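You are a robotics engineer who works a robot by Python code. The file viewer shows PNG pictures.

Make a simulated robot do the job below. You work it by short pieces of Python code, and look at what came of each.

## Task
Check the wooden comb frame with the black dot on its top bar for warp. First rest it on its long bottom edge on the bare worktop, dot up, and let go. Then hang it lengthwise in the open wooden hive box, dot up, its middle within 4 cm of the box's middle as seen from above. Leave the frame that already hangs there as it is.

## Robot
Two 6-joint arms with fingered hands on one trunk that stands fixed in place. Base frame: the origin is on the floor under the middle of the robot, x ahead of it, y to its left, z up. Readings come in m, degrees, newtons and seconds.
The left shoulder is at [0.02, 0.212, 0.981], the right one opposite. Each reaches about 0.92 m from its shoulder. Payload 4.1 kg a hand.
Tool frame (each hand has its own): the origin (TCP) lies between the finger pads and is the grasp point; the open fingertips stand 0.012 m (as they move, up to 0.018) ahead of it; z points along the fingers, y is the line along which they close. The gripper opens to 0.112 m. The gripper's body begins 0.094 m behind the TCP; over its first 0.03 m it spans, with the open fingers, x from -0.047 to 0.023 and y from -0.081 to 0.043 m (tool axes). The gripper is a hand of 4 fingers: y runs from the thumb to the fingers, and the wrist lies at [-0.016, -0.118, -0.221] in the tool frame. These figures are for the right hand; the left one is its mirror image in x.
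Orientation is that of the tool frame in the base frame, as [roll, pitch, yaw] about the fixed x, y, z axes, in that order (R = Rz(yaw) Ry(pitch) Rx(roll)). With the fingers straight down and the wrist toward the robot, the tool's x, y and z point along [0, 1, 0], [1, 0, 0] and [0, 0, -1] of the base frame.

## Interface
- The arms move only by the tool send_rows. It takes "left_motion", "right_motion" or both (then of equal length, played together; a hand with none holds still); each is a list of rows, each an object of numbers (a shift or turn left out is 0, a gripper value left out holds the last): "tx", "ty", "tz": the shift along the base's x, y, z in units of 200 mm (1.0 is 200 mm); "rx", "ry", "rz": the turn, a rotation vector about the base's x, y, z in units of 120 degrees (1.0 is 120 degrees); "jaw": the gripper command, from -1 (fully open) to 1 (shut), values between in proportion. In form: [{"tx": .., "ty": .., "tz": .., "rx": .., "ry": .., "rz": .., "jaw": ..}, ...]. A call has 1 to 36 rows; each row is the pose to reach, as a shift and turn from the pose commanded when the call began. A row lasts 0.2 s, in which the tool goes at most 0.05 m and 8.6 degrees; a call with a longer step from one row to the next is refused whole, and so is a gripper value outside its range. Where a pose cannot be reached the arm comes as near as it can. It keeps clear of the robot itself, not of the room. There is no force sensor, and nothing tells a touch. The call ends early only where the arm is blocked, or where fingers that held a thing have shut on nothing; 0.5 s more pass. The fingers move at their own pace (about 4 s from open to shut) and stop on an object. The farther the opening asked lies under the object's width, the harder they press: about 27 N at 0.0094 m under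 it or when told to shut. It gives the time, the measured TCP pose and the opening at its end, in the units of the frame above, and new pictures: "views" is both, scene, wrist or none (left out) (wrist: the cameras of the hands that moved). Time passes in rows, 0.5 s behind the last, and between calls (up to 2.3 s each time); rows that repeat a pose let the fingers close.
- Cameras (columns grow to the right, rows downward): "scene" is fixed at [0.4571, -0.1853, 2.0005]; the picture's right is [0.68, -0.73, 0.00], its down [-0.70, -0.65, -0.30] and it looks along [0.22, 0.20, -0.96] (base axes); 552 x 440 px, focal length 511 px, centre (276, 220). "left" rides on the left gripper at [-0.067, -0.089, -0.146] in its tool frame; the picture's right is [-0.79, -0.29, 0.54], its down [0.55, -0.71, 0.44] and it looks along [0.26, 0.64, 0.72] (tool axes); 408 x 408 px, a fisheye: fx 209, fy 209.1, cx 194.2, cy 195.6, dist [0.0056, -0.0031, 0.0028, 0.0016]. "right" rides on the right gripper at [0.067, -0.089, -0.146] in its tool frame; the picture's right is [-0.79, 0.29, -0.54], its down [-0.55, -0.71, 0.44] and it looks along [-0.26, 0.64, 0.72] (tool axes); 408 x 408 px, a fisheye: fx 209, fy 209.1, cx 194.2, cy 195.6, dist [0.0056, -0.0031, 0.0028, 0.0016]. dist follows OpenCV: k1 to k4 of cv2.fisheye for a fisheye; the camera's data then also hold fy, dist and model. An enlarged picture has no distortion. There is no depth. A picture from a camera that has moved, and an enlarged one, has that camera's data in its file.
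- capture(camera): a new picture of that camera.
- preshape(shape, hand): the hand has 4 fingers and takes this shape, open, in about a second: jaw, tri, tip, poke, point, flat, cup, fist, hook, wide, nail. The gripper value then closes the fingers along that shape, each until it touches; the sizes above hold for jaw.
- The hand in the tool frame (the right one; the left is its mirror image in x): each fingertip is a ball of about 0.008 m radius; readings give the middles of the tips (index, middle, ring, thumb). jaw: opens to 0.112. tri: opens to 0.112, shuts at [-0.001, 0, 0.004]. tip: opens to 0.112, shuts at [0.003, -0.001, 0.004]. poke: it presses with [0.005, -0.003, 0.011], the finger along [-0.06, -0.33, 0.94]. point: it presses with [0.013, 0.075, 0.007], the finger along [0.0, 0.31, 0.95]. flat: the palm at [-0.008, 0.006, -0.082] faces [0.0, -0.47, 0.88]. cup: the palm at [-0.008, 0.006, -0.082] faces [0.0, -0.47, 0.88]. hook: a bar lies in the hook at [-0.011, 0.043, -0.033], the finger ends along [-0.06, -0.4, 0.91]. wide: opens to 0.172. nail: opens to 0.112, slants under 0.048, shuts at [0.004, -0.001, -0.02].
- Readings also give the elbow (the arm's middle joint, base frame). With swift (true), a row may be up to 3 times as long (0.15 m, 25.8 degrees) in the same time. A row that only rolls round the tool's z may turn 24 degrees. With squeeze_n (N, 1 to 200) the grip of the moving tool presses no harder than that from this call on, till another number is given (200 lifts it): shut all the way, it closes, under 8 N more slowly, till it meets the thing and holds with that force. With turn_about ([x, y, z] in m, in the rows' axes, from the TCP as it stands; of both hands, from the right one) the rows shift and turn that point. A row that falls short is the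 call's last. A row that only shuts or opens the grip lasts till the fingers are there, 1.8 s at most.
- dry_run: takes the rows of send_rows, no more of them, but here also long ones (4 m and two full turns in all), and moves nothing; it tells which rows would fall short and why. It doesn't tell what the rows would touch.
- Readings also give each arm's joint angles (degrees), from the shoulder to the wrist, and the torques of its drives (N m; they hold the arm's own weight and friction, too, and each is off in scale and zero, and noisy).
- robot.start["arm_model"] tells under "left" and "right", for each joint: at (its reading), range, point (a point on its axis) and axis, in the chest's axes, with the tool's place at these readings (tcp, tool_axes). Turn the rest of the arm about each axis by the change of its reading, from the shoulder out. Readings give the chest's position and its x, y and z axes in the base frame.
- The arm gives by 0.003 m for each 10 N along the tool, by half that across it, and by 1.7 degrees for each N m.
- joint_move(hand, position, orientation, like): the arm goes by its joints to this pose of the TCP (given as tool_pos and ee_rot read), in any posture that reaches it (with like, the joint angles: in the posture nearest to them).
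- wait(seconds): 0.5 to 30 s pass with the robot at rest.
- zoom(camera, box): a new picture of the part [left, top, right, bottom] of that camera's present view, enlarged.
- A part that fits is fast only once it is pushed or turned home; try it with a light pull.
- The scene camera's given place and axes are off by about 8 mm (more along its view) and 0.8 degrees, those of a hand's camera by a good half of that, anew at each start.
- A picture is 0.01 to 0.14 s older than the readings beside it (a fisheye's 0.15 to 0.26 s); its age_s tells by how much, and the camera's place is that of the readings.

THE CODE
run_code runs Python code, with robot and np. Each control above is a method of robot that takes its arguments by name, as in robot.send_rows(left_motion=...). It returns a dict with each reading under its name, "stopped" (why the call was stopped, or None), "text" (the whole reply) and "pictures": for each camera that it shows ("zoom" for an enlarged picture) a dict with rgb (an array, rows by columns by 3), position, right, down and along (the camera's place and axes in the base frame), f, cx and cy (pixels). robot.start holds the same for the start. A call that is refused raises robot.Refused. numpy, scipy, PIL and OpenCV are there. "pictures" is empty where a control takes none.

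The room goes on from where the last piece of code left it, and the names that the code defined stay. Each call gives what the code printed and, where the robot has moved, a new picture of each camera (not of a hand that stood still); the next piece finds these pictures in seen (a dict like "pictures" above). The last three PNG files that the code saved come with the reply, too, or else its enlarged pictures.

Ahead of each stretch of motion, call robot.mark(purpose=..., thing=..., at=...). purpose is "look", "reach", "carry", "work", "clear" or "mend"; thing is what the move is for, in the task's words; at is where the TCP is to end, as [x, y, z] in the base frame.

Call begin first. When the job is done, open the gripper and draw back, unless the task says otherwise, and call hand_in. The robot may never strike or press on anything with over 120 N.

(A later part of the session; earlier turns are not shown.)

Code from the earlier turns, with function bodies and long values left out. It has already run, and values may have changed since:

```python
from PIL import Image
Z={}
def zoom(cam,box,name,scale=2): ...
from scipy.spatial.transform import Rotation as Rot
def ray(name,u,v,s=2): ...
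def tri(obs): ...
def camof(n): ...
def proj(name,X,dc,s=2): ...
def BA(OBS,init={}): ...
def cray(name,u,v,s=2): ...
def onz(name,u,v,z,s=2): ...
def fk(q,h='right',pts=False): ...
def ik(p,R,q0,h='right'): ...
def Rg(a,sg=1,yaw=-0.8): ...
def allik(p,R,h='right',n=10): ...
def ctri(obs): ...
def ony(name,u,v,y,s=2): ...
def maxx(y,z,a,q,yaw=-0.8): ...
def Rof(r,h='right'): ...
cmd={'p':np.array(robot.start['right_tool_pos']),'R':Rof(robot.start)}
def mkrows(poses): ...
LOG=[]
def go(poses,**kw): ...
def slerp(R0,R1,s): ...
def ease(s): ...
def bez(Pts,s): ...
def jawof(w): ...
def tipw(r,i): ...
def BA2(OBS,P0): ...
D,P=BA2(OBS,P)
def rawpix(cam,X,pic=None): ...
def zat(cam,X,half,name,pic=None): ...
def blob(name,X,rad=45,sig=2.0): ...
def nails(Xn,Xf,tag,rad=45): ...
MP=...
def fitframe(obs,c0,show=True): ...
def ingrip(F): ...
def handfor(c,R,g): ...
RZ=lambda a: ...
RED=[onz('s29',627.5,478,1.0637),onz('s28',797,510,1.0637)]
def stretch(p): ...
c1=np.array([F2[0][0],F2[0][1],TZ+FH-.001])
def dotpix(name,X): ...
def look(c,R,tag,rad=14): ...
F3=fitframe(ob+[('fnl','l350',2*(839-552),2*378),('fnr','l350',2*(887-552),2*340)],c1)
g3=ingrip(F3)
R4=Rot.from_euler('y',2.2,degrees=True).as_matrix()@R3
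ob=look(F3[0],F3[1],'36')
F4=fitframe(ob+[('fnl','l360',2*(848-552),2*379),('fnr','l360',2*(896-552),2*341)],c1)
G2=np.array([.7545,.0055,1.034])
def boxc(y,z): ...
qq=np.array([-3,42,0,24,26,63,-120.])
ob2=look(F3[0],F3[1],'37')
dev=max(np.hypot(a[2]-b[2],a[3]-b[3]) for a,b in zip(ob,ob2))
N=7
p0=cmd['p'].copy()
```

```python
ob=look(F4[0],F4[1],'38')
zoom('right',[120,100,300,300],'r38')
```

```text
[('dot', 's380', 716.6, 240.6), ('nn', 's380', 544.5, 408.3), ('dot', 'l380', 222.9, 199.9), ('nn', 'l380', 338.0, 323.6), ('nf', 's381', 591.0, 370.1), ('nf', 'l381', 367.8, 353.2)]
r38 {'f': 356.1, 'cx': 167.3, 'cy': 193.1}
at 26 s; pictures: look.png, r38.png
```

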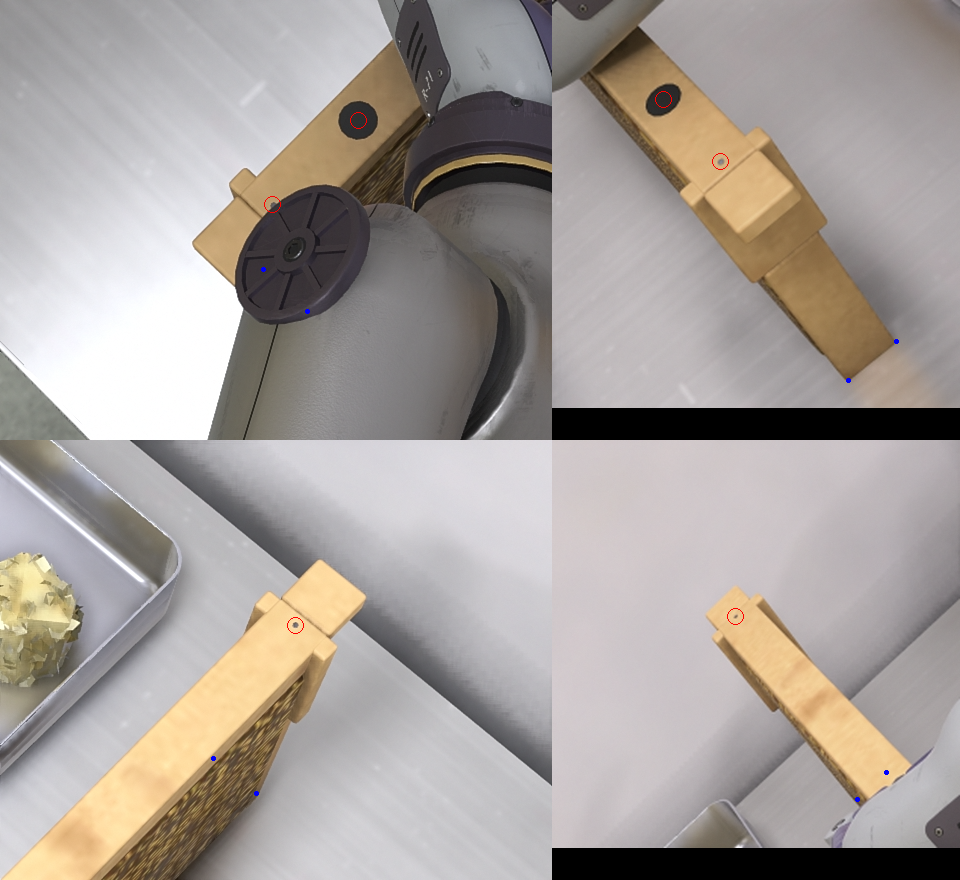

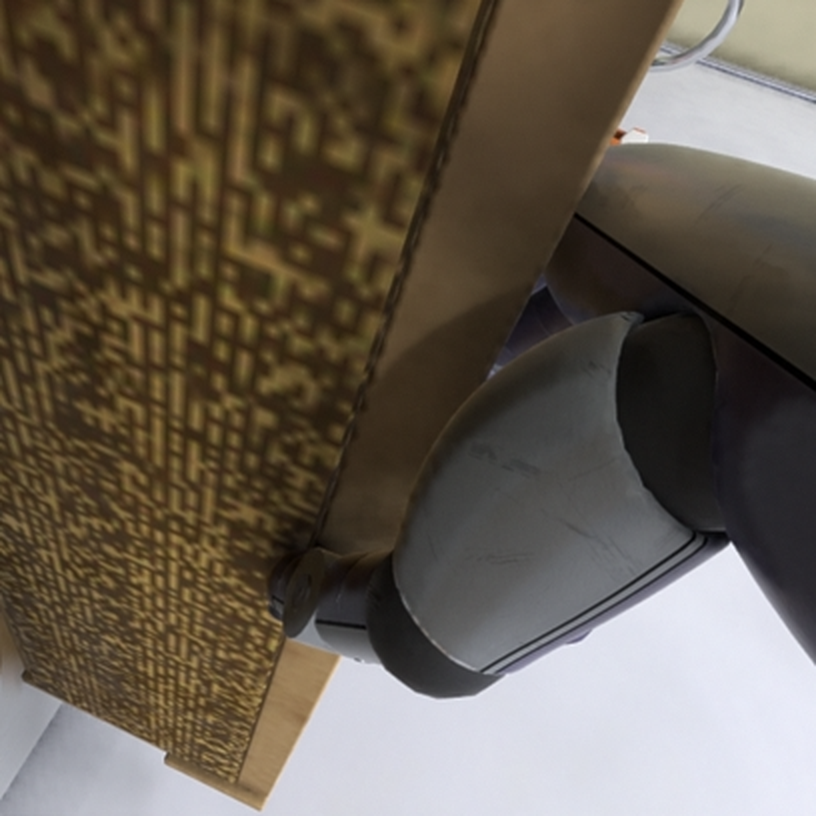

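```python
R5=RZ(-.74)@Rot.from_euler('y',-1.2,degrees=True).as_matrix()@R4; H2=np.array([.749,-.28,1.198]); N=26
g4=(R4.T@(F4[0]-G2),R4.T@F4[1]); path=[]; q=np.array(LOG[-1]['right_joint angles']); ok=True
for i in range(1,N+1):
    s=ease(i/N); p=bez([G2,G2+[0,0,.11],[.745,.03,1.27],[.735,-.1,1.255],[.736,-.25,1.235],H2],s); R=slerp(R4,R5,min(1,s*2.5)); path.append((p,R))
    q,e=ik(p,R,q); c=p+R@g4[0]; Rf=R@g4[1]; ft=np.array([c+Rf@MP[k] for k in('fnl','fnr','ffl','ffr')]); cam=p+R@[.067,-.089,-.146]
    if e>.3 or (-.235<c[1]<-.11 and ft[:,2].min()<1.09): ok=False
    print(p.round(3),q.round(0),round(e,1),'low',ft[:,2].min().round(3),'cam',cam.round(3))
t=robot.dry_run(right_motion=mkrows(path))['text']; print(ok,t)
if ok and 'every row is in reach' in t:
    robot.mark(purpose='carry',thing='comb frame with the black dot',at=[.753,-.303,1.046])
    r=go(path)
```

```text
[0.754 0.006 1.036] [ -22.   47.    0.   64.   31.   15. -133.] 0.0 low 0.916 cam [ 0.596 -0.087  1.043]
[0.754 0.006 1.043] [ -22.   47.    0.   64.   29.   15. -130.] 0.0 low 0.923 cam [ 0.596 -0.087  1.05 ]
[0.754 0.006 1.054] [ -23.   47.    0.   63.   26.   16. -127.] 0.0 low 0.934 cam [ 0.596 -0.087  1.061]
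[0.754 0.006 1.069] [ -23.   46.    0.   62.   22.   17. -123.] 0.0 low 0.949 cam [ 0.596 -0.086  1.075]
[0.754 0.006 1.087] [ -24.   45.    0.   61.   18.   18. -118.] 0.0 low 0.967 cam [ 0.595 -0.086  1.093]
[0.753 0.006 1.108] [ -25.   45.    0.   59.   14.   20. -114.] 0.0 low 0.987 cam [ 0.594 -0.086  1.113]
[0.752 0.005 1.13 ] [ -26.   44.    0.   57.   10.   23. -110.] 0.0 low 1.008 cam [ 0.593 -0.087  1.135]
[0.751 0.001 1.152] [ -26.   44.    0.   54.    8.   26. -108.] 0.0 low 1.03 cam [ 0.592 -0.09   1.156]
[ 0.749 -0.005  1.173] [ -26.   44.    0.   50.    7.   29. -106.] 0.0 low 1.05 cam [ 0.59  -0.096  1.177]
[ 0.747 -0.015  1.192] [ -26.   43.    0.   47.    6.   33. -105.] 0.0 low 1.069 cam [ 0.588 -0.106  1.196]
[ 0.746 -0.029  1.208] [ -26.   43.    0.   44.    6.   36. -106.] 0.0 low 1.085 cam [ 0.586 -0.119  1.212]
[ 0.744 -0.047  1.221] [ -25.   42.    0.   41.    7.   40. -107.] 0.0 low 1.098 cam [ 0.584 -0.137  1.225]
[ 0.742 -0.069  1.231] [ -23.   41.    0.   39.    9.   43. -109.] 0.0 low 1.107 cam [ 0.583 -0.159  1.234]
[ 0.741 -0.094  1.236] [ -21.   40.    0.   38.   11.   46. -111.] 0.0 low 1.112 cam [ 0.581 -0.184  1.239]
[ 0.74  -0.121  1.238] [ -18.   39.    0.   36.   13.   48. -114.] 0.0 low 1.115 cam [ 0.581 -0.212  1.242]
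[ 0.74  -0.149  1.238] [ -16.   39.    0.   35.   16.   51. -116.] 0.0 low 1.114 cam [ 0.58  -0.239  1.241]
[ 0.74  -0.176  1.235] [ -13.   39.    0.   33.   18.   53. -119.] 0.0 low 1.111 cam [ 0.58  -0.266  1.238]
[ 0.74  -0.201  1.231] [ -10.   39.    0.   32.   21.   56. -122.] 0.0 low 1.107 cam [ 0.581 -0.292  1.234]
[ 0.741 -0.223  1.226] [  -7.   39.    0.   30.   22.   58. -123.] 0.0 low 1.102 cam [ 0.581 -0.314  1.229]
[ 0.742 -0.241  1.22 ] [  -5.   40.    0.   27.   24.   60. -125.] 0.0 low 1.096 cam [ 0.583 -0.332  1.223]
[ 0.744 -0.256  1.214] [  -3.   41.    0.   26.   25.   62. -126.] 0.0 low 1.091 cam [ 0.584 -0.346  1.218]
[ 0.745 -0.266  1.209] [  -2.   42.    0.   24.   26.   63. -127.] 0.0 low 1.085 cam [ 0.586 -0.357  1.212]
[ 0.747 -0.273  1.205] [  -1.   42.    0.   23.   27.   64. -128.] 0.0 low 1.081 cam [ 0.587 -0.364  1.208]
[ 0.748 -0.277  1.201] [  -1.   43.    0.   23.   27.   64. -128.] 0.0 low 1.077 cam [ 0.588 -0.368  1.204]
[ 0.749 -0.279  1.199] [  -0.   43.    0.   23.   28.   64. -129.] 0.0 low 1.075 cam [ 0.589 -0.37   1.202]
[ 0.749 -0.28   1.198] [  -0.   43.    0.   22.   28.   64. -129.] 0.0 low 1.074 cam [ 0.589 -0.371  1.201]
True every row is in reach
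right fingertips at the last pose, as now bent (base frame): [[0.75, -0.263, 1.187], [0.757, -0.265, 1.204], [0.71, -0.3, 1.245], [0.752, -0.299, 1.198]]
stopped None clock 31.4
pos [0.7482, -0.2812, 1.1956] err [-0.0008 -0.0012 -0.0024] roterr [-0.13  0.14 -0.26]
grip_width 0.0177
fingertips [[0.0076, 0.0175, 0.0049], [-0.0104, 0.0155, 0.0039], [-0.0287, -0.024, -0.0639], [-0.0003, -0.0193, 0.0027]]
joint angles [-0.1, 42.8, 0.0, 22.9, 27.5, 63.8, -128.5]
joint torques [-7.94, -21.58, -0.12, -7.55, 0.71, -1.56, -0.14]
at 31 s; pictures: scene, right
```

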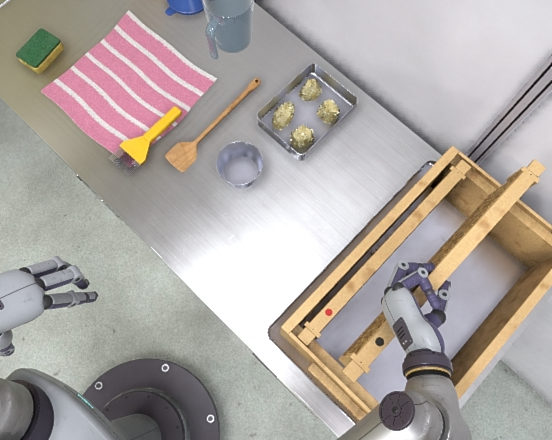

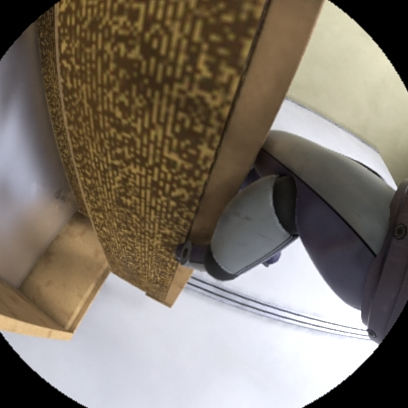

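```python
c=cmd['p']+cmd['R']@g4[0]-[0,0,.003]; Rf=RZ(-1)
ob=look(c,Rf,'39',20)
zoom('left',[255,60,320,125],'l39')
zoom('scene',[315,325,405,400],'s39')
```

```text
[('dot', 's390', 791.0, 195.8), ('nn', 's390', 586.5, 422.0), ('dot', 'l390', 199.4, 345.8), ('nn', 'l390', 332.1, 347.2), ('nf', 's391', 869.7, 379.5), ('nf', 'l391', 353.7, 369.3)]
l39 {'f': 774.4, 'cx': -236.2, 'cy': 687.9}
s39 {'f': 2999.6, 'cx': -216.8, 'cy': -616.0}
at 31 s; pictures: look.png, l39.png, s39.png
```

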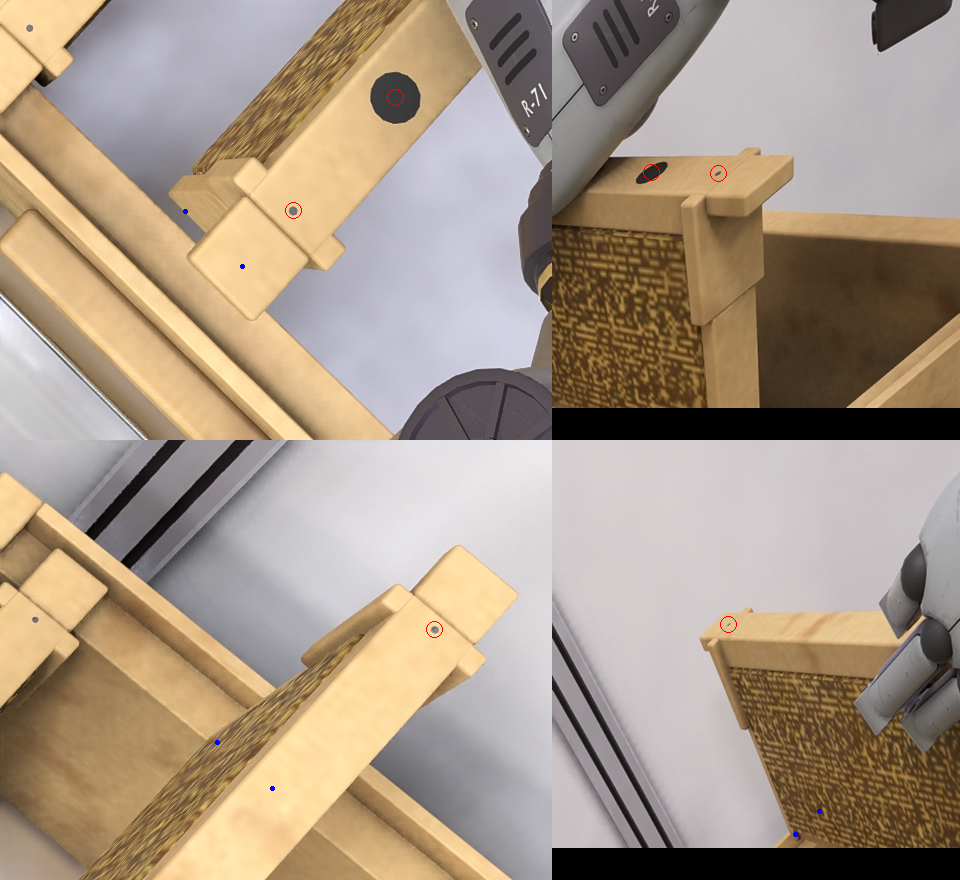

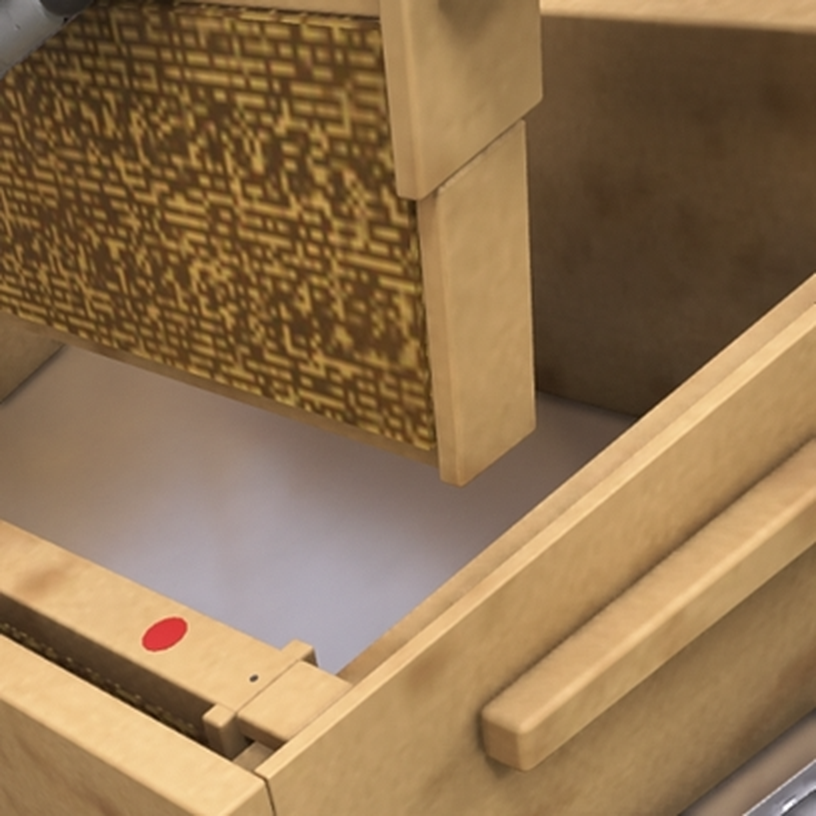

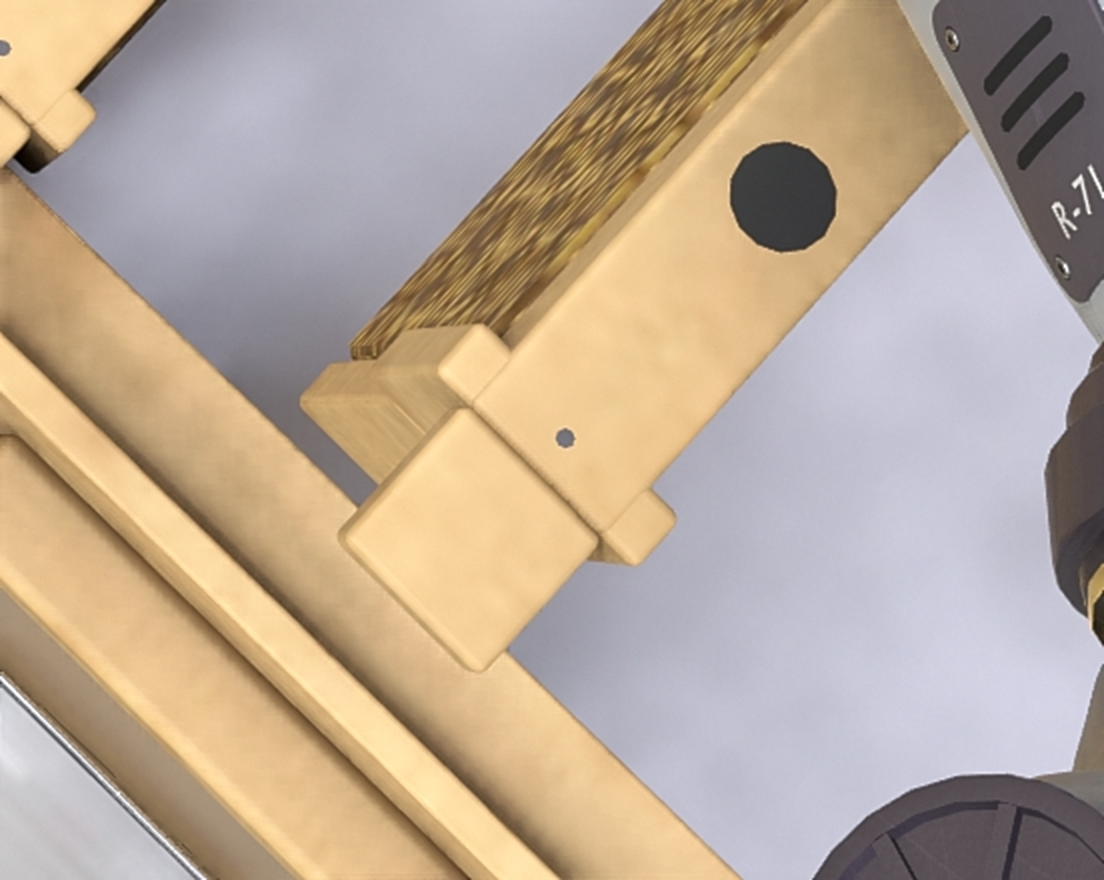

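```python
F5=fitframe(ob+[('fnl','l39',461,487),('fnr','l39',537,428),('fnl','s39',298,402)],c)
print('red near nail',ctri([('l39',254,678.5),('s390',59,56)]),RED[0])
print('near ledge',onz('s39',10,168,1.054),onz('s39',737,877,1.054),'near rim',onz('s39',0,335,1.0655),onz('s39',555,877,1.0655))
print('far ledge',onz('s391',2*80,2*200,1.054),onz('s391',2*370,2*436,1.054),'far rim',onz('s391',2*38,2*73,1.0655),onz('s391',2*470,2*437,1.0655))
cam=cmd['p']+cmd['R']@[.067,-.089,-.146]
p=zat('left',cam+[0,0,.02],20,'l40'); Image.fromarray(p['rgb']).resize((816,816),Image.LANCZOS).save('l40.png'); print(cam,proj('l40',cam,D['l'])[0])
Image.fromarray(Z['l27']['rgb']).crop((230,170,332,272)).resize((816,816),Image.LANCZOS).save('l27c.png')
Image.fromarray(Z['l25']['rgb']).crop((280,15,382,117)).resize((816,816),Image.LANCZOS).save('l25c.png')
```

```text
centre [ 0.7801 -0.2819  1.2134] rpy [ 2.16  0.13 -1.63] res [ 0.1 -0.9  0.7 -1.1  0.9  0.   1.   0.2 -1.6  1.1 -0.4 -2.   0.5 -0.4 -0.  -0.4  0.2 -0.9]
{'fnl': [0.5647, -0.2586, 1.0765], 'fnr': [0.564, -0.2826, 1.0756], 'ffl': [0.9959, -0.2709, 1.0755], 'ffr': [0.9952, -0.2948, 1.0746]}
red near nail (array([ 0.5746, -0.1922,  1.0625]), [0.0003, 0.0003]) [ 0.5743 -0.1925  1.0637]
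near ledge [ 0.5627 -0.2054  1.054 ] [ 0.5598 -0.3533  1.054 ] near rim [ 0.5422 -0.2204  1.0655] [ 0.5403 -0.3317  1.0655]
far ledge [ 1.0059 -0.2164  1.054 ] [ 1.0045 -0.3452  1.054 ] far rim [ 1.0286 -0.1751  1.0655] [ 1.0216 -0.3691  1.0655]
[ 0.5894 -0.3707  1.2012] [355.637  584.4027]
at 31 s; pictures: l40.png, l27c.png, l25c.png
```

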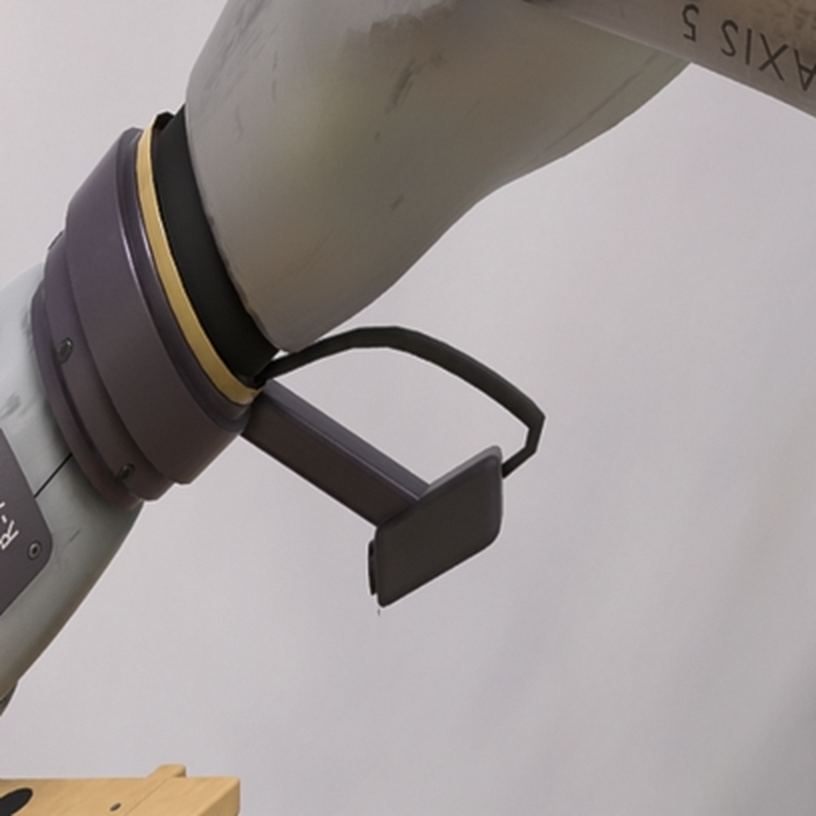

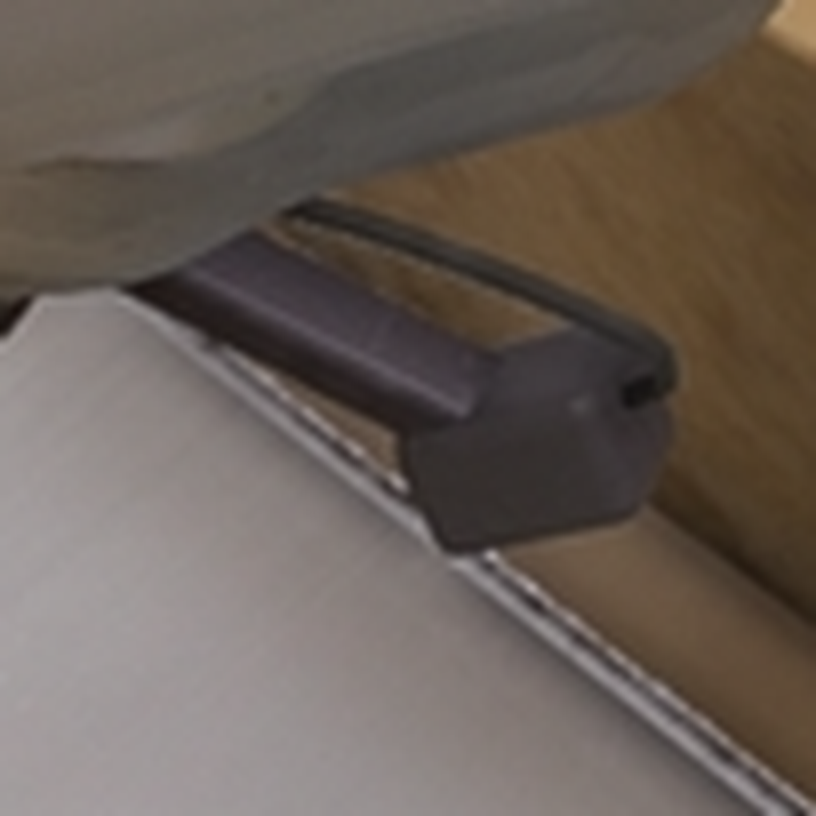

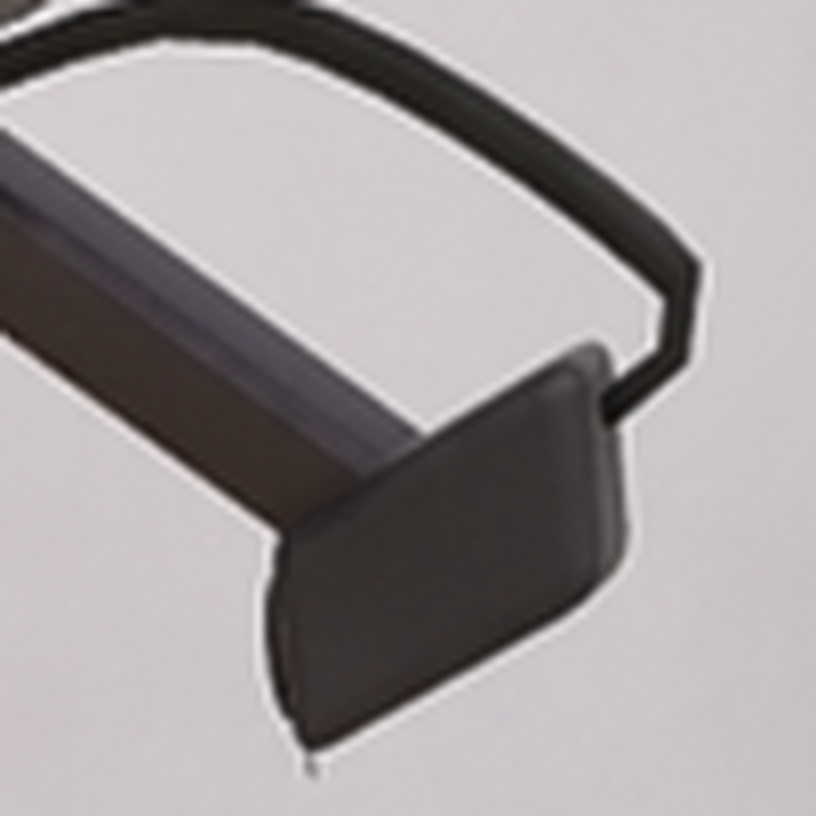

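```python
RT=[x for x in LOG if abs(x['clock']-15.8)<.1][0]; RN=LOG[-1]
def tooltri(obs):
    A=np.zeros((3,3));b=np.zeros(3);L=[]
    for rr,n,u,v in obs:
        o,d=cray(n,u,v); R=Rof(rr); o=R.T@(o-rr['right_tool_pos']); d=R.T@d; M=np.eye(3)-np.outer(d,d);A+=M;b+=M@o;L.append((o,M))
    x=np.linalg.solve(A,b); return x,[round(float(np.linalg.norm(M@(x-o))),4) for o,M in L]
gm=(Rof(RN).T@(F5[0]-RN['right_tool_pos']),Rof(RN).T@F5[1])
pf,Rf=handfor(boxc(-.29,1.063),RZ(-1),gm); print('final hand',pf)
CB={}
for k,a,b in(('front bot',(450,555),(382,606)),('rear bot',(632,515),(490,546)),('rear top',(580,405),(492,455)),('front top',(403,430),(378,528)),('cable',(665,380),(531,450))):
    x,e=tooltri([(RT,'l27',460+a[0]/4,340+a[1]/4),(RN,'l40',*b)]); CB[k]=x
    Rc=np.array([[-.79,.29,-.54],[-.55,-.71,.44],[-.26,.64,.72]])
    print(k,x,e,'cam axes',Rc@(x-[.067,-.089,-.146]),'at final',pf+Rf@x)
print('cam',pf+Rf@[.067,-.089,-.146],(Rf@Rc.T).T)
```

```text
final hand [ 0.7517 -0.2903  1.0451]
front bot [ 0.0735 -0.0859 -0.1543] [0.0012, 0.0012] cam axes [ 0.0002 -0.0094 -0.0057] at final [ 0.5824 -0.3793  1.049 ]
rear bot [ 0.0799 -0.1009 -0.169 ] [0.001, 0.001] cam axes [-0.0012 -0.0087 -0.0275] at final [ 0.5667 -0.3944  1.0508]
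rear top [ 0.0631 -0.1029 -0.1745] [0.0014, 0.0014] cam axes [ 0.0145 -0.0005 -0.0284] at final [ 0.5681 -0.3942  1.0686]
front top [ 0.0581 -0.0909 -0.1551] [0.0012, 0.0012] cam axes [ 0.0114  0.0023 -0.0054] at final [ 0.5878 -0.3823  1.064 ]
cable [ 0.0691 -0.1116 -0.1739] [0.0009, 0.0009] cam axes [ 0.0069  0.0026 -0.0351] at final [ 0.5665 -0.4035  1.064 ]
cam [ 0.5927 -0.3818  1.0521] [[-0.1934  0.4033  0.8943]
 [ 0.6317 -0.6515  0.4204]
 [ 0.7535  0.6422 -0.1242]]
at 31 s; pictures: none, as the robot has not moved
```

```python
g5=ingrip(F5); cE=np.array([.7832,-.296,1.080]); N=16; path=[]; q=np.array(LOG[-1]['right_joint angles'])
for i in range(1,N+1):
    s=ease(i/N); s2=ease(min(1,i/4)); c=F5[0]+(cE-F5[0])*np.array([s2,s,s]); Rf=slerp(F5[1],RZ(-1.02),s2)
    p,R=handfor(c,Rf,g5); path.append((p,R)); q,e=ik(p,R,q); print(p,q.round(0),round(e,1),(c+Rf@MP['fnr']),(c+Rf@MP['ffl']))
t=robot.dry_run(right_motion=mkrows(path))['text']; print(t); assert 'every row is in reach' in t
robot.mark(purpose='carry',thing='comb frame with the black dot',at=(path[-1][0]-[0,0,.018]).tolist())
r=go(path)
```

```text
[ 0.7495 -0.2803  1.1965] [  -0.   43.    0.   22.   28.   64. -129.] 0.0 [ 0.5645 -0.2839  1.074 ] [ 0.9964 -0.2715  1.074 ]
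[ 0.7505 -0.2811  1.1922] [   0.   43.    0.   23.   27.   64. -130.] 0.0 [ 0.5657 -0.287   1.0697] [ 0.9975 -0.2729  1.0697]
[ 0.7516 -0.2821  1.1856] [   0.   43.    0.   25.   28.   63. -131.] 0.0 [ 0.5668 -0.2902  1.0631] [ 0.9986 -0.2746  1.0631]
[ 0.7521 -0.2831  1.177 ] [   1.   42.    0.   28.   28.   61. -133.] 0.0 [ 0.5673 -0.2923  1.0546] [ 0.9991 -0.276   1.0546]
[ 0.7521 -0.2842  1.167 ] [   1.   41.    0.   32.   30.   59. -135.] 0.0 [ 0.5673 -0.2934  1.0445] [ 0.9991 -0.277   1.0445]
[ 0.7521 -0.2854  1.1557] [   2.   40.    0.   35.   31.   57. -137.] 0.0 [ 0.5673 -0.2945  1.0332] [ 0.9991 -0.2782  1.0332]
[ 0.7521 -0.2866  1.1436] [   2.   40.    0.   38.   32.   55. -140.] 0.0 [ 0.5673 -0.2958  1.0212] [ 0.9991 -0.2795  1.0212]
[ 0.7521 -0.2879  1.1312] [   3.   39.    0.   41.   34.   53. -142.] 0.0 [ 0.5673 -0.2971  1.0087] [ 0.9991 -0.2808  1.0087]
[ 0.7521 -0.2893  1.1187] [   4.   39.    0.   43.   35.   52. -144.] 0.0 [ 0.5673 -0.2984  0.9963] [ 0.9991 -0.2821  0.9963]
[ 0.7521 -0.2905  1.1067] [   4.   39.    0.   46.   37.   51. -146.] 0.0 [ 0.5673 -0.2997  0.9842] [ 0.9991 -0.2834  0.9842]
[ 0.7521 -0.2917  1.0954] [   5.   39.    0.   47.   38.   50. -148.] 0.0 [ 0.5673 -0.3009  0.9729] [ 0.9991 -0.2846  0.9729]
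[ 0.7521 -0.2928  1.0853] [   6.   39.    0.   49.   39.   49. -150.] 0.0 [ 0.5673 -0.302   0.9628] [ 0.9991 -0.2856  0.9628]
[ 0.7521 -0.2937  1.0768] [   6.   39.    0.   50.   40.   48. -152.] 0.0 [ 0.5673 -0.3029  0.9543] [ 0.9991 -0.2865  0.9543]
[ 0.7521 -0.2944  1.0702] [   6.   39.    0.   51.   41.   48. -153.] 0.0 [ 0.5673 -0.3036  0.9477] [ 0.9991 -0.2872  0.9477]
[ 0.7521 -0.2948  1.066 ] [   7.   40.    0.   51.   42.   47. -154.] 0.0 [ 0.5673 -0.304   0.9435] [ 0.9991 -0.2877  0.9435]
[ 0.7521 -0.295   1.0645] [   7.   40.    0.   51.   42.   47. -154.] 0.0 [ 0.5673 -0.3042  0.942 ] [ 0.9991 -0.2878  0.942 ]
every row is in reach
right fingertips at the last pose, as now bent (base frame): [[0.753, -0.279, 1.052], [0.76, -0.279, 1.07], [0.706, -0.314, 1.117], [0.755, -0.314, 1.065]]
stopped None clock 35.1
pos [0.7521, -0.296, 1.0635] err [ 0.    -0.001 -0.001] roterr [-0.12  0.26 -0.33]
grip_width 0.0177
fingertips [[0.0076, 0.0175, 0.0049], [-0.0113, 0.0136, 0.0041], [-0.0287, -0.024, -0.0639], [-0.0003, -0.0193, 0.0027]]
joint angles [6.8, 39.7, 0.0, 51.4, 41.6, 47.0, -153.7]
joint torques [-8.34, -21.28, -0.16, -8.67, 0.73, -0.66, -0.06]
at 35 s; pictures: scene, right
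```

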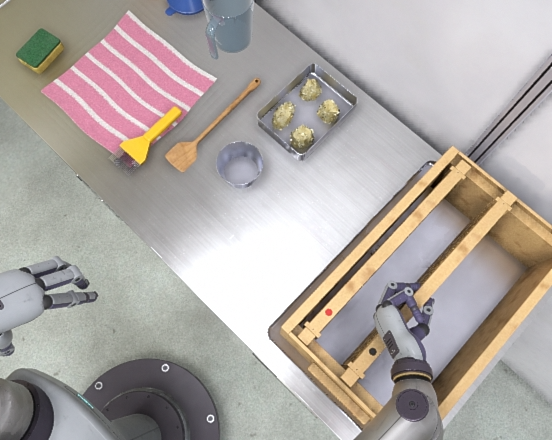

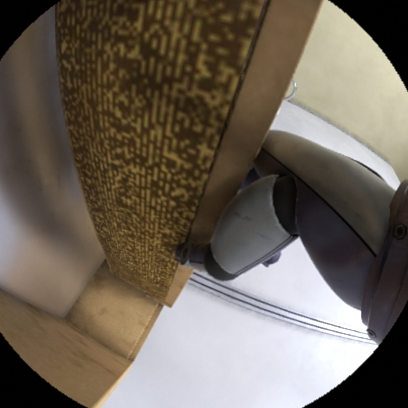

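```python
ob=look(cE,RZ(-1),'41',16)
zoom('scene',[315,335,387,393],'s42')
zoom('scene',[468,168,540,226],'s43')
```

```text
[('dot', 's410', 769.4, 249.9), ('nn', 's410', 594.7, 446.8), ('dot', 'l410', 204.2, 312.1), ('nn', 'l410', 344.1, 349.0), ('nf', 's411', 648.5, 394.6), ('nf', 'l411', 347.3, 368.5)]
s42 {'f': 3878.8, 'cx': -293.0, 'cy': -872.4}
s43 {'f': 3878.8, 'cx': -1453.7, 'cy': 394.5}
at 35 s; pictures: look.png, s42.png, s43.png
```

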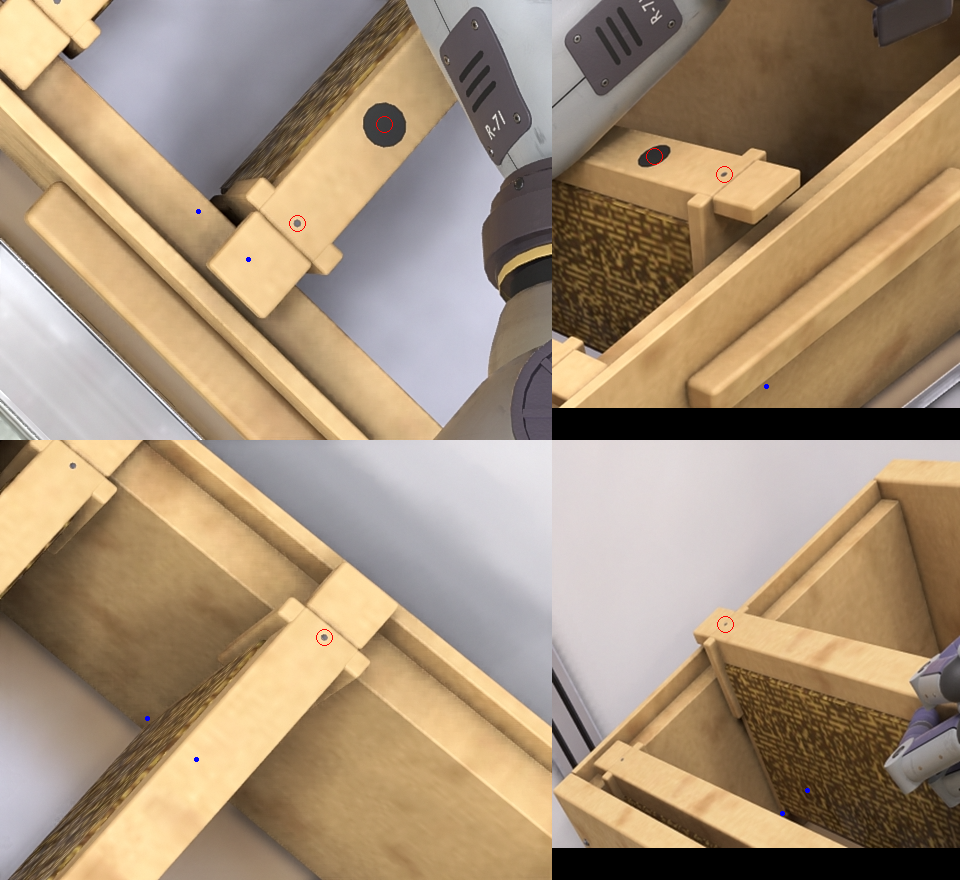

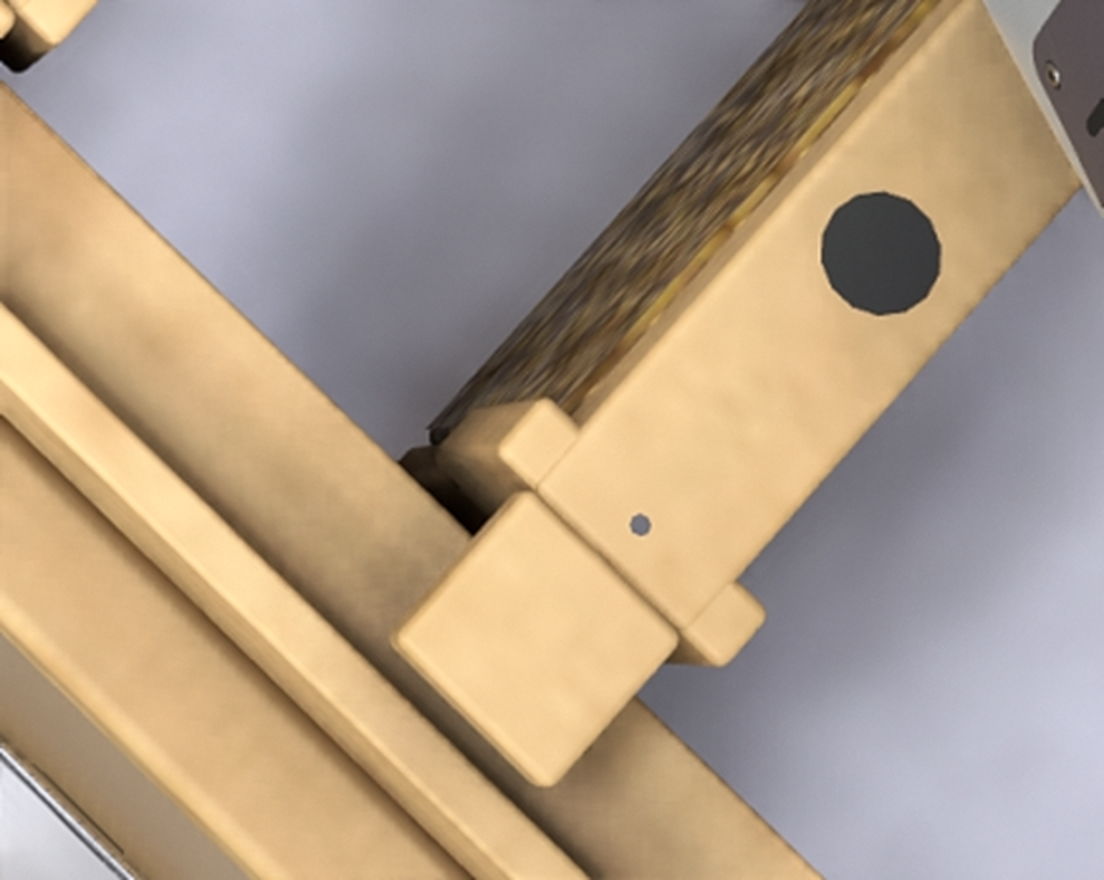

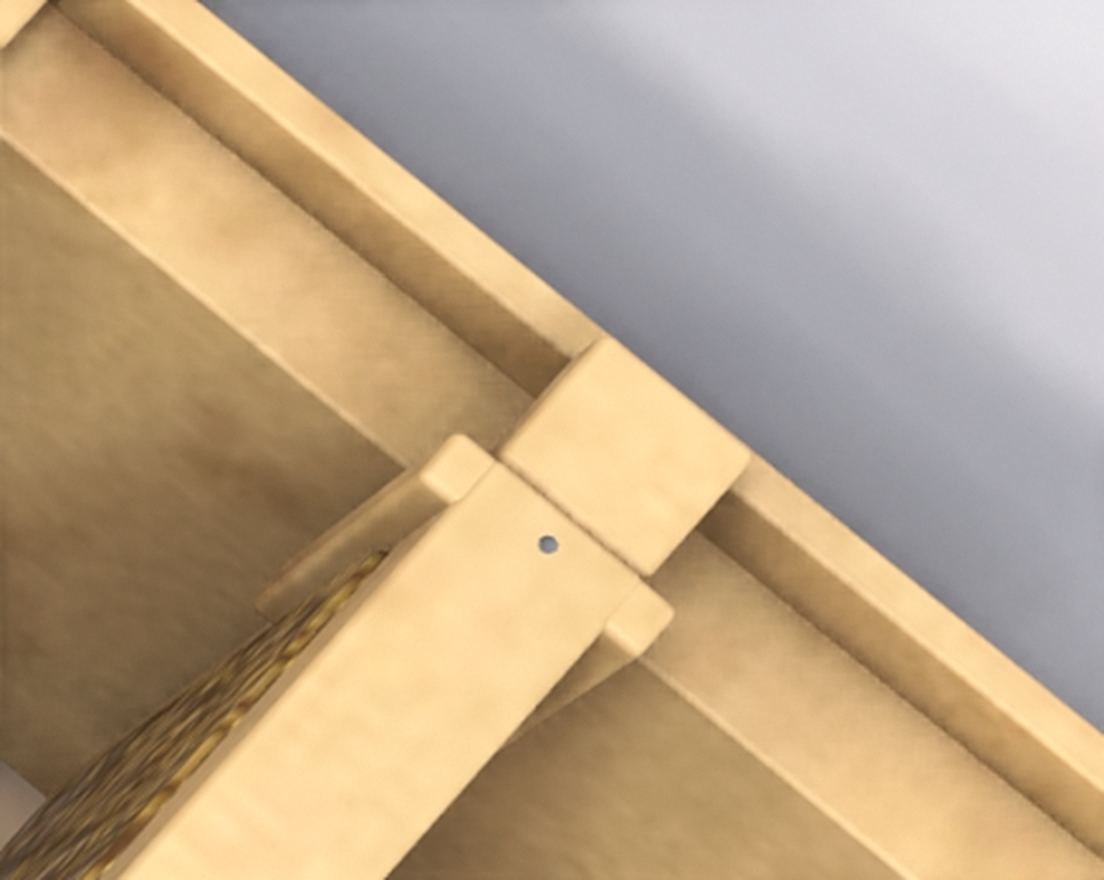

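```python
nn=ctri([('s42',640,524.5),('l410',344.1,349.0)]); nf=ctri([('s43',548,544.5),('l411',347.3,368.5)]); rf=ctri([('s411',146,52),('l411',141,639)])
print(nn,nf,'red far',rf)
print('near lug',onz('s42',465,717,nn[0][2]),'rim',onz('s42',440,738,1.0645),onz('s42',588,877,1.0645))
print('far lug',onz('s43',677,393,nf[0][2]),'rim',onz('s43',570,356,rf[0][2]+.002),onz('s43',730,490,rf[0][2]+.002))
```

```text
(array([ 0.5729, -0.2929,  1.0801]), [0.0004, 0.0004]) (array([ 0.9953, -0.3014,  1.08  ]), [0.0006, 0.0006]) red far (array([ 0.9963, -0.1995,  1.0627]), [0.0003, 0.0003])
near lug [ 0.5432 -0.2923  1.0801] rim [ 0.5409 -0.2934  1.0645] [ 0.541  -0.3157  1.0645]
far lug [ 1.0228 -0.302   1.08  ] rim [ 1.0268 -0.2908  1.0647] [ 1.0259 -0.3165  1.0647]
at 35 s; pictures: none, as the robot has not moved
```

```python
p0=cmd['p'].copy(); R6=cmd['R'].copy(); P6=p0+[.0003,0,-.0188]; N=6
robot.mark(purpose='carry',thing='comb frame with the black dot',at=P6.tolist())
r=go([(p0+(P6-p0)*ease(i/N),R6) for i in range(1,N+1)])
```

```text
stopped None clock 36.5
pos [0.754, -0.2954, 1.0445] err [ 0.0016 -0.0004 -0.0012] roterr [-0.12  0.26 -0.33]
grip_width 0.0177
fingertips [[0.0076, 0.0175, 0.0049], [-0.0113, 0.0136, 0.0041], [-0.0287, -0.024, -0.0639], [-0.0003, -0.0193, 0.0027]]
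joint angles [7.7, 40.4, 0.0, 53.1, 43.8, 45.7, -156.9]
joint torques [-8.63, -21.82, -0.14, -7.98, 0.92, -0.57, -0.1]
at 37 s; pictures: scene, right
```

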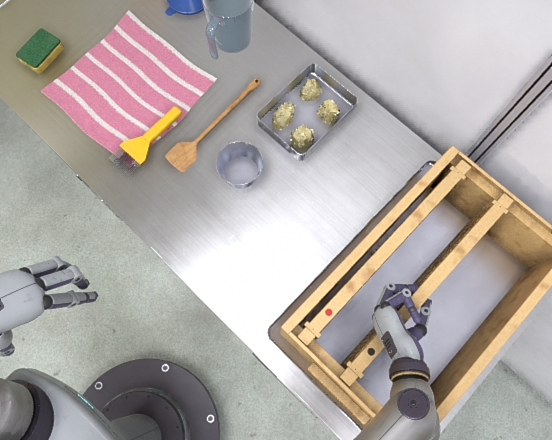

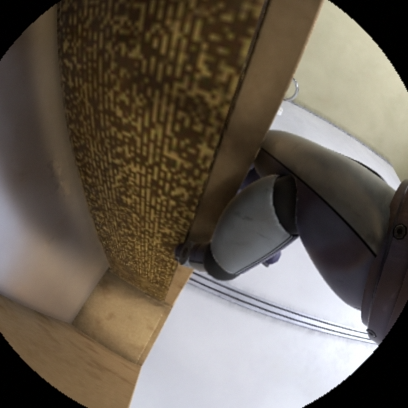

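```python
cF=np.array([.7843,-.297,1.0627]); ob=look(cF,RZ(-1.1),'44',16)
for k in('nn','nf'): print(k,ctri([o[1:] for o in ob if o[0]==k]))
```

```text
[('dot', 's440', 764.2, 250.0), ('nn', 's440', 592.3, 442.7), ('dot', 'l440', 203.5, 319.9), ('nn', 'l440', 340.4, 360.3), ('nf', 's441', 633.3, 392.9), ('nf', 'l441', 347.7, 369.8)]
nn (array([ 0.5741, -0.2929,  1.0631]), [0.0005, 0.0005])
nf (array([ 0.9964, -0.3023,  1.0621]), [0.0005, 0.0005])
at 37 s; pictures: look.png
```

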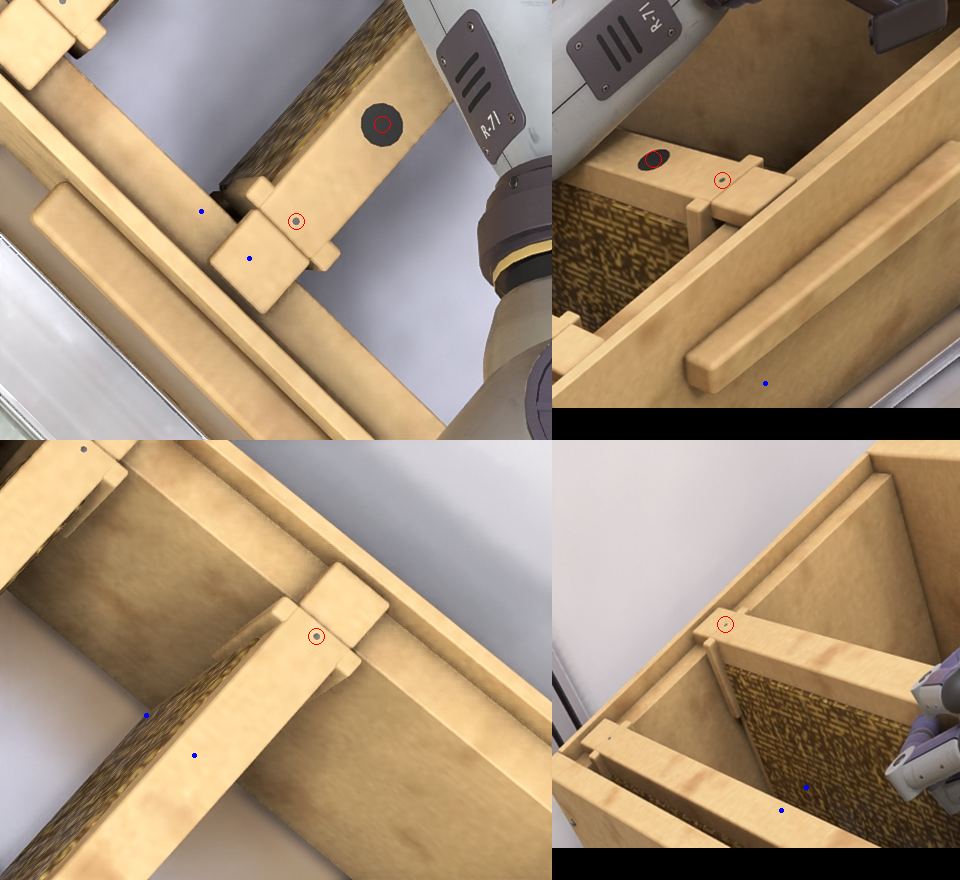

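```python
E=np.array([.60,-.29,1.23]); RE=Rot.from_euler('y',17,degrees=True).as_matrix()@R6; jo=jawof(.055); N=14; path=[(P6,R6,jo)]; q=np.array(LOG[-1]['right_joint angles'])
for i in range(1,N+1):
    s=ease(i/N); p=bez([P6,P6+[0,0,.09],P6+[0,0,.17],E],s); R=slerp(R6,RE,s*s); j=jo+(-1-jo)*np.clip((i-4)/8,0,1); path.append((p,R,j))
    q,e=ik(p,R,q); print(p.round(3),q.round(0),round(e,1),(p+R@CB['rear bot']).round(3))
t=robot.dry_run(right_motion=mkrows(path))['text']; print(t); assert 'every row is in reach' in t
robot.mark(purpose='clear',thing='comb frame with the black dot',at=E.tolist())
r=go(path)
```

```text
[ 0.752 -0.295  1.05 ] [   7.   40.    0.   53.   44.   46. -157.] 0.0 [ 0.568 -0.4    1.055]
[ 0.752 -0.295  1.061] [   7.   40.    0.   52.   42.   47. -155.] 0.0 [ 0.568 -0.4    1.066]
[ 0.752 -0.295  1.077] [   6.   40.    0.   49.   40.   49. -151.] 0.0 [ 0.568 -0.4    1.083]
[ 0.751 -0.295  1.098] [   5.   39.    0.   46.   37.   51. -147.] 0.0 [ 0.567 -0.4    1.105]
[ 0.749 -0.295  1.12 ] [   4.   39.    0.   42.   34.   54. -142.] 0.0 [ 0.564 -0.4    1.13 ]
[ 0.743 -0.295  1.144] [   3.   40.    0.   36.   30.   59. -136.] 0.0 [ 0.559 -0.4    1.157]
[ 0.733 -0.294  1.166] [   2.   40.    0.   31.   27.   64. -131.] 0.0 [ 0.55  -0.399  1.185]
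[ 0.718 -0.294  1.186] [   0.   39.    0.   27.   25.   69. -126.] 0.0 [ 0.535 -0.399  1.211]
[ 0.698 -0.293  1.202] [  -1.   37.    0.   27.   23.   72. -123.] 0.0 [ 0.516 -0.398  1.235]
[ 0.674 -0.292  1.214] [  -2.   34.    0.   30.   21.   74. -120.] 0.0 [ 0.494 -0.397  1.254]
[ 0.648 -0.292  1.222] [  -2.   29.    0.   35.   20.   74. -118.] 0.0 [ 0.469 -0.396  1.269]
[ 0.624 -0.291  1.227] [  -3.   26.    0.   41.   19.   74. -117.] 0.0 [ 0.447 -0.396  1.28 ]
[ 0.607 -0.29   1.229] [  -4.   23.    0.   44.   18.   74. -116.] 0.0 [ 0.431 -0.395  1.287]
[ 0.6  -0.29  1.23] [  -4.   22.    0.   46.   18.   74. -116.] 0.0 [ 0.425 -0.395  1.289]
every row is in reach
right fingertips at the last pose, as now bent (base frame): [[0.598, -0.274, 1.218], [0.61, -0.275, 1.233], [0.571, -0.309, 1.294], [0.604, -0.309, 1.229]]
stopped None clock 41.2
pos [0.6007, -0.2901, 1.2299] err [ 0.0007 -0.0001 -0.0001] roterr [-0.22  0.13  0.1 ]
grip_width 0.1099
fingertips [[0.012, 0.0629, 0.0037], [-0.0109, 0.0631, 0.0037], [-0.0273, -0.0204, -0.0447], [0.0006, -0.0647, 0.0017]]
joint angles [-3.7, 21.9, 0.0, 45.3, 18.2, 74.8, -115.5]
joint torques [-5.12, -13.45, -0.13, -6.45, 0.19, -0.71, 0.13]
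at 41 s; pictures: scene, right
```

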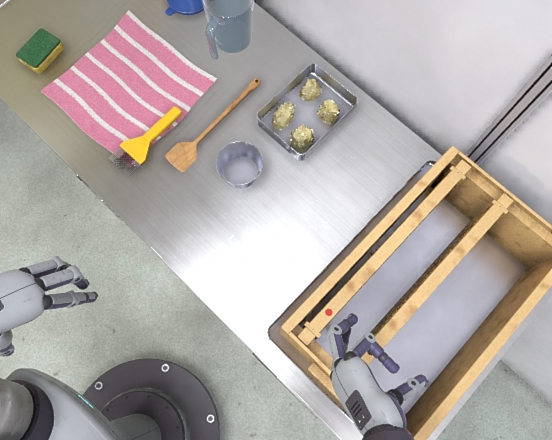

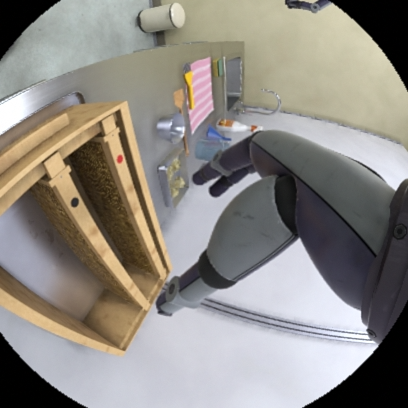

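```python
ob=look(cF,RZ(-1.1),'45',16)
print('far nail',ctri([o[1:] for o in ob if o[0]=='nf']))
a=[o for o in ob if o[0]=='nn' and o[1][0]=='l'][0]; nn=onz(*a[1:],1.0627); nf=ctri([o[1:] for o in ob if o[0]=='nf'])[0]
bc=np.mean([P[k] for k in('box_nl','box_fl','box_fr','box_nr')],0); print('near',nn,'mid',(nn+nf)/2,'box mid',bc,'off',np.linalg.norm(((nn+nf)/2-bc)[:2]))
zat('scene',RED[1],36,'s46'); uv,_=blob('s46',RED[1],15); print('red far now',onz('s46',*uv,1.0637,1),RED[1])
now=robot.capture(camera='scene')['pictures']['scene']['rgb']
Image.fromarray(np.hstack([robot.start['pictures']['scene']['rgb'],now])).save('cmp.png')
zoom('left',[195,40,320,150],'l47')
```

```text
[('dot', 's450', 857.2, 192.5), ('nn', 's450', 7.0, 6.1), ('dot', 'l450', 203.7, 322.7), ('nn', 'l450', 340.7, 363.3), ('nf', 's451', 630.5, 391.4), ('nf', 'l451', 347.7, 369.0)]
far nail (array([ 0.9958, -0.302 ,  1.0626]), [0.0002, 0.0002])
near [ 0.574  -0.2922  1.0627] mid [ 0.7849 -0.2971  1.0626] box mid [ 0.784  -0.3049  1.0646] off 0.007843081756804723
red far now [ 0.9956 -0.1996  1.0637] [ 0.9957 -0.1997  1.0637]
l47 {'f': 464.3, 'cx': -1.9, 'cy': 508.6}
at 41 s; pictures: look.png, cmp.png, l47.png
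```

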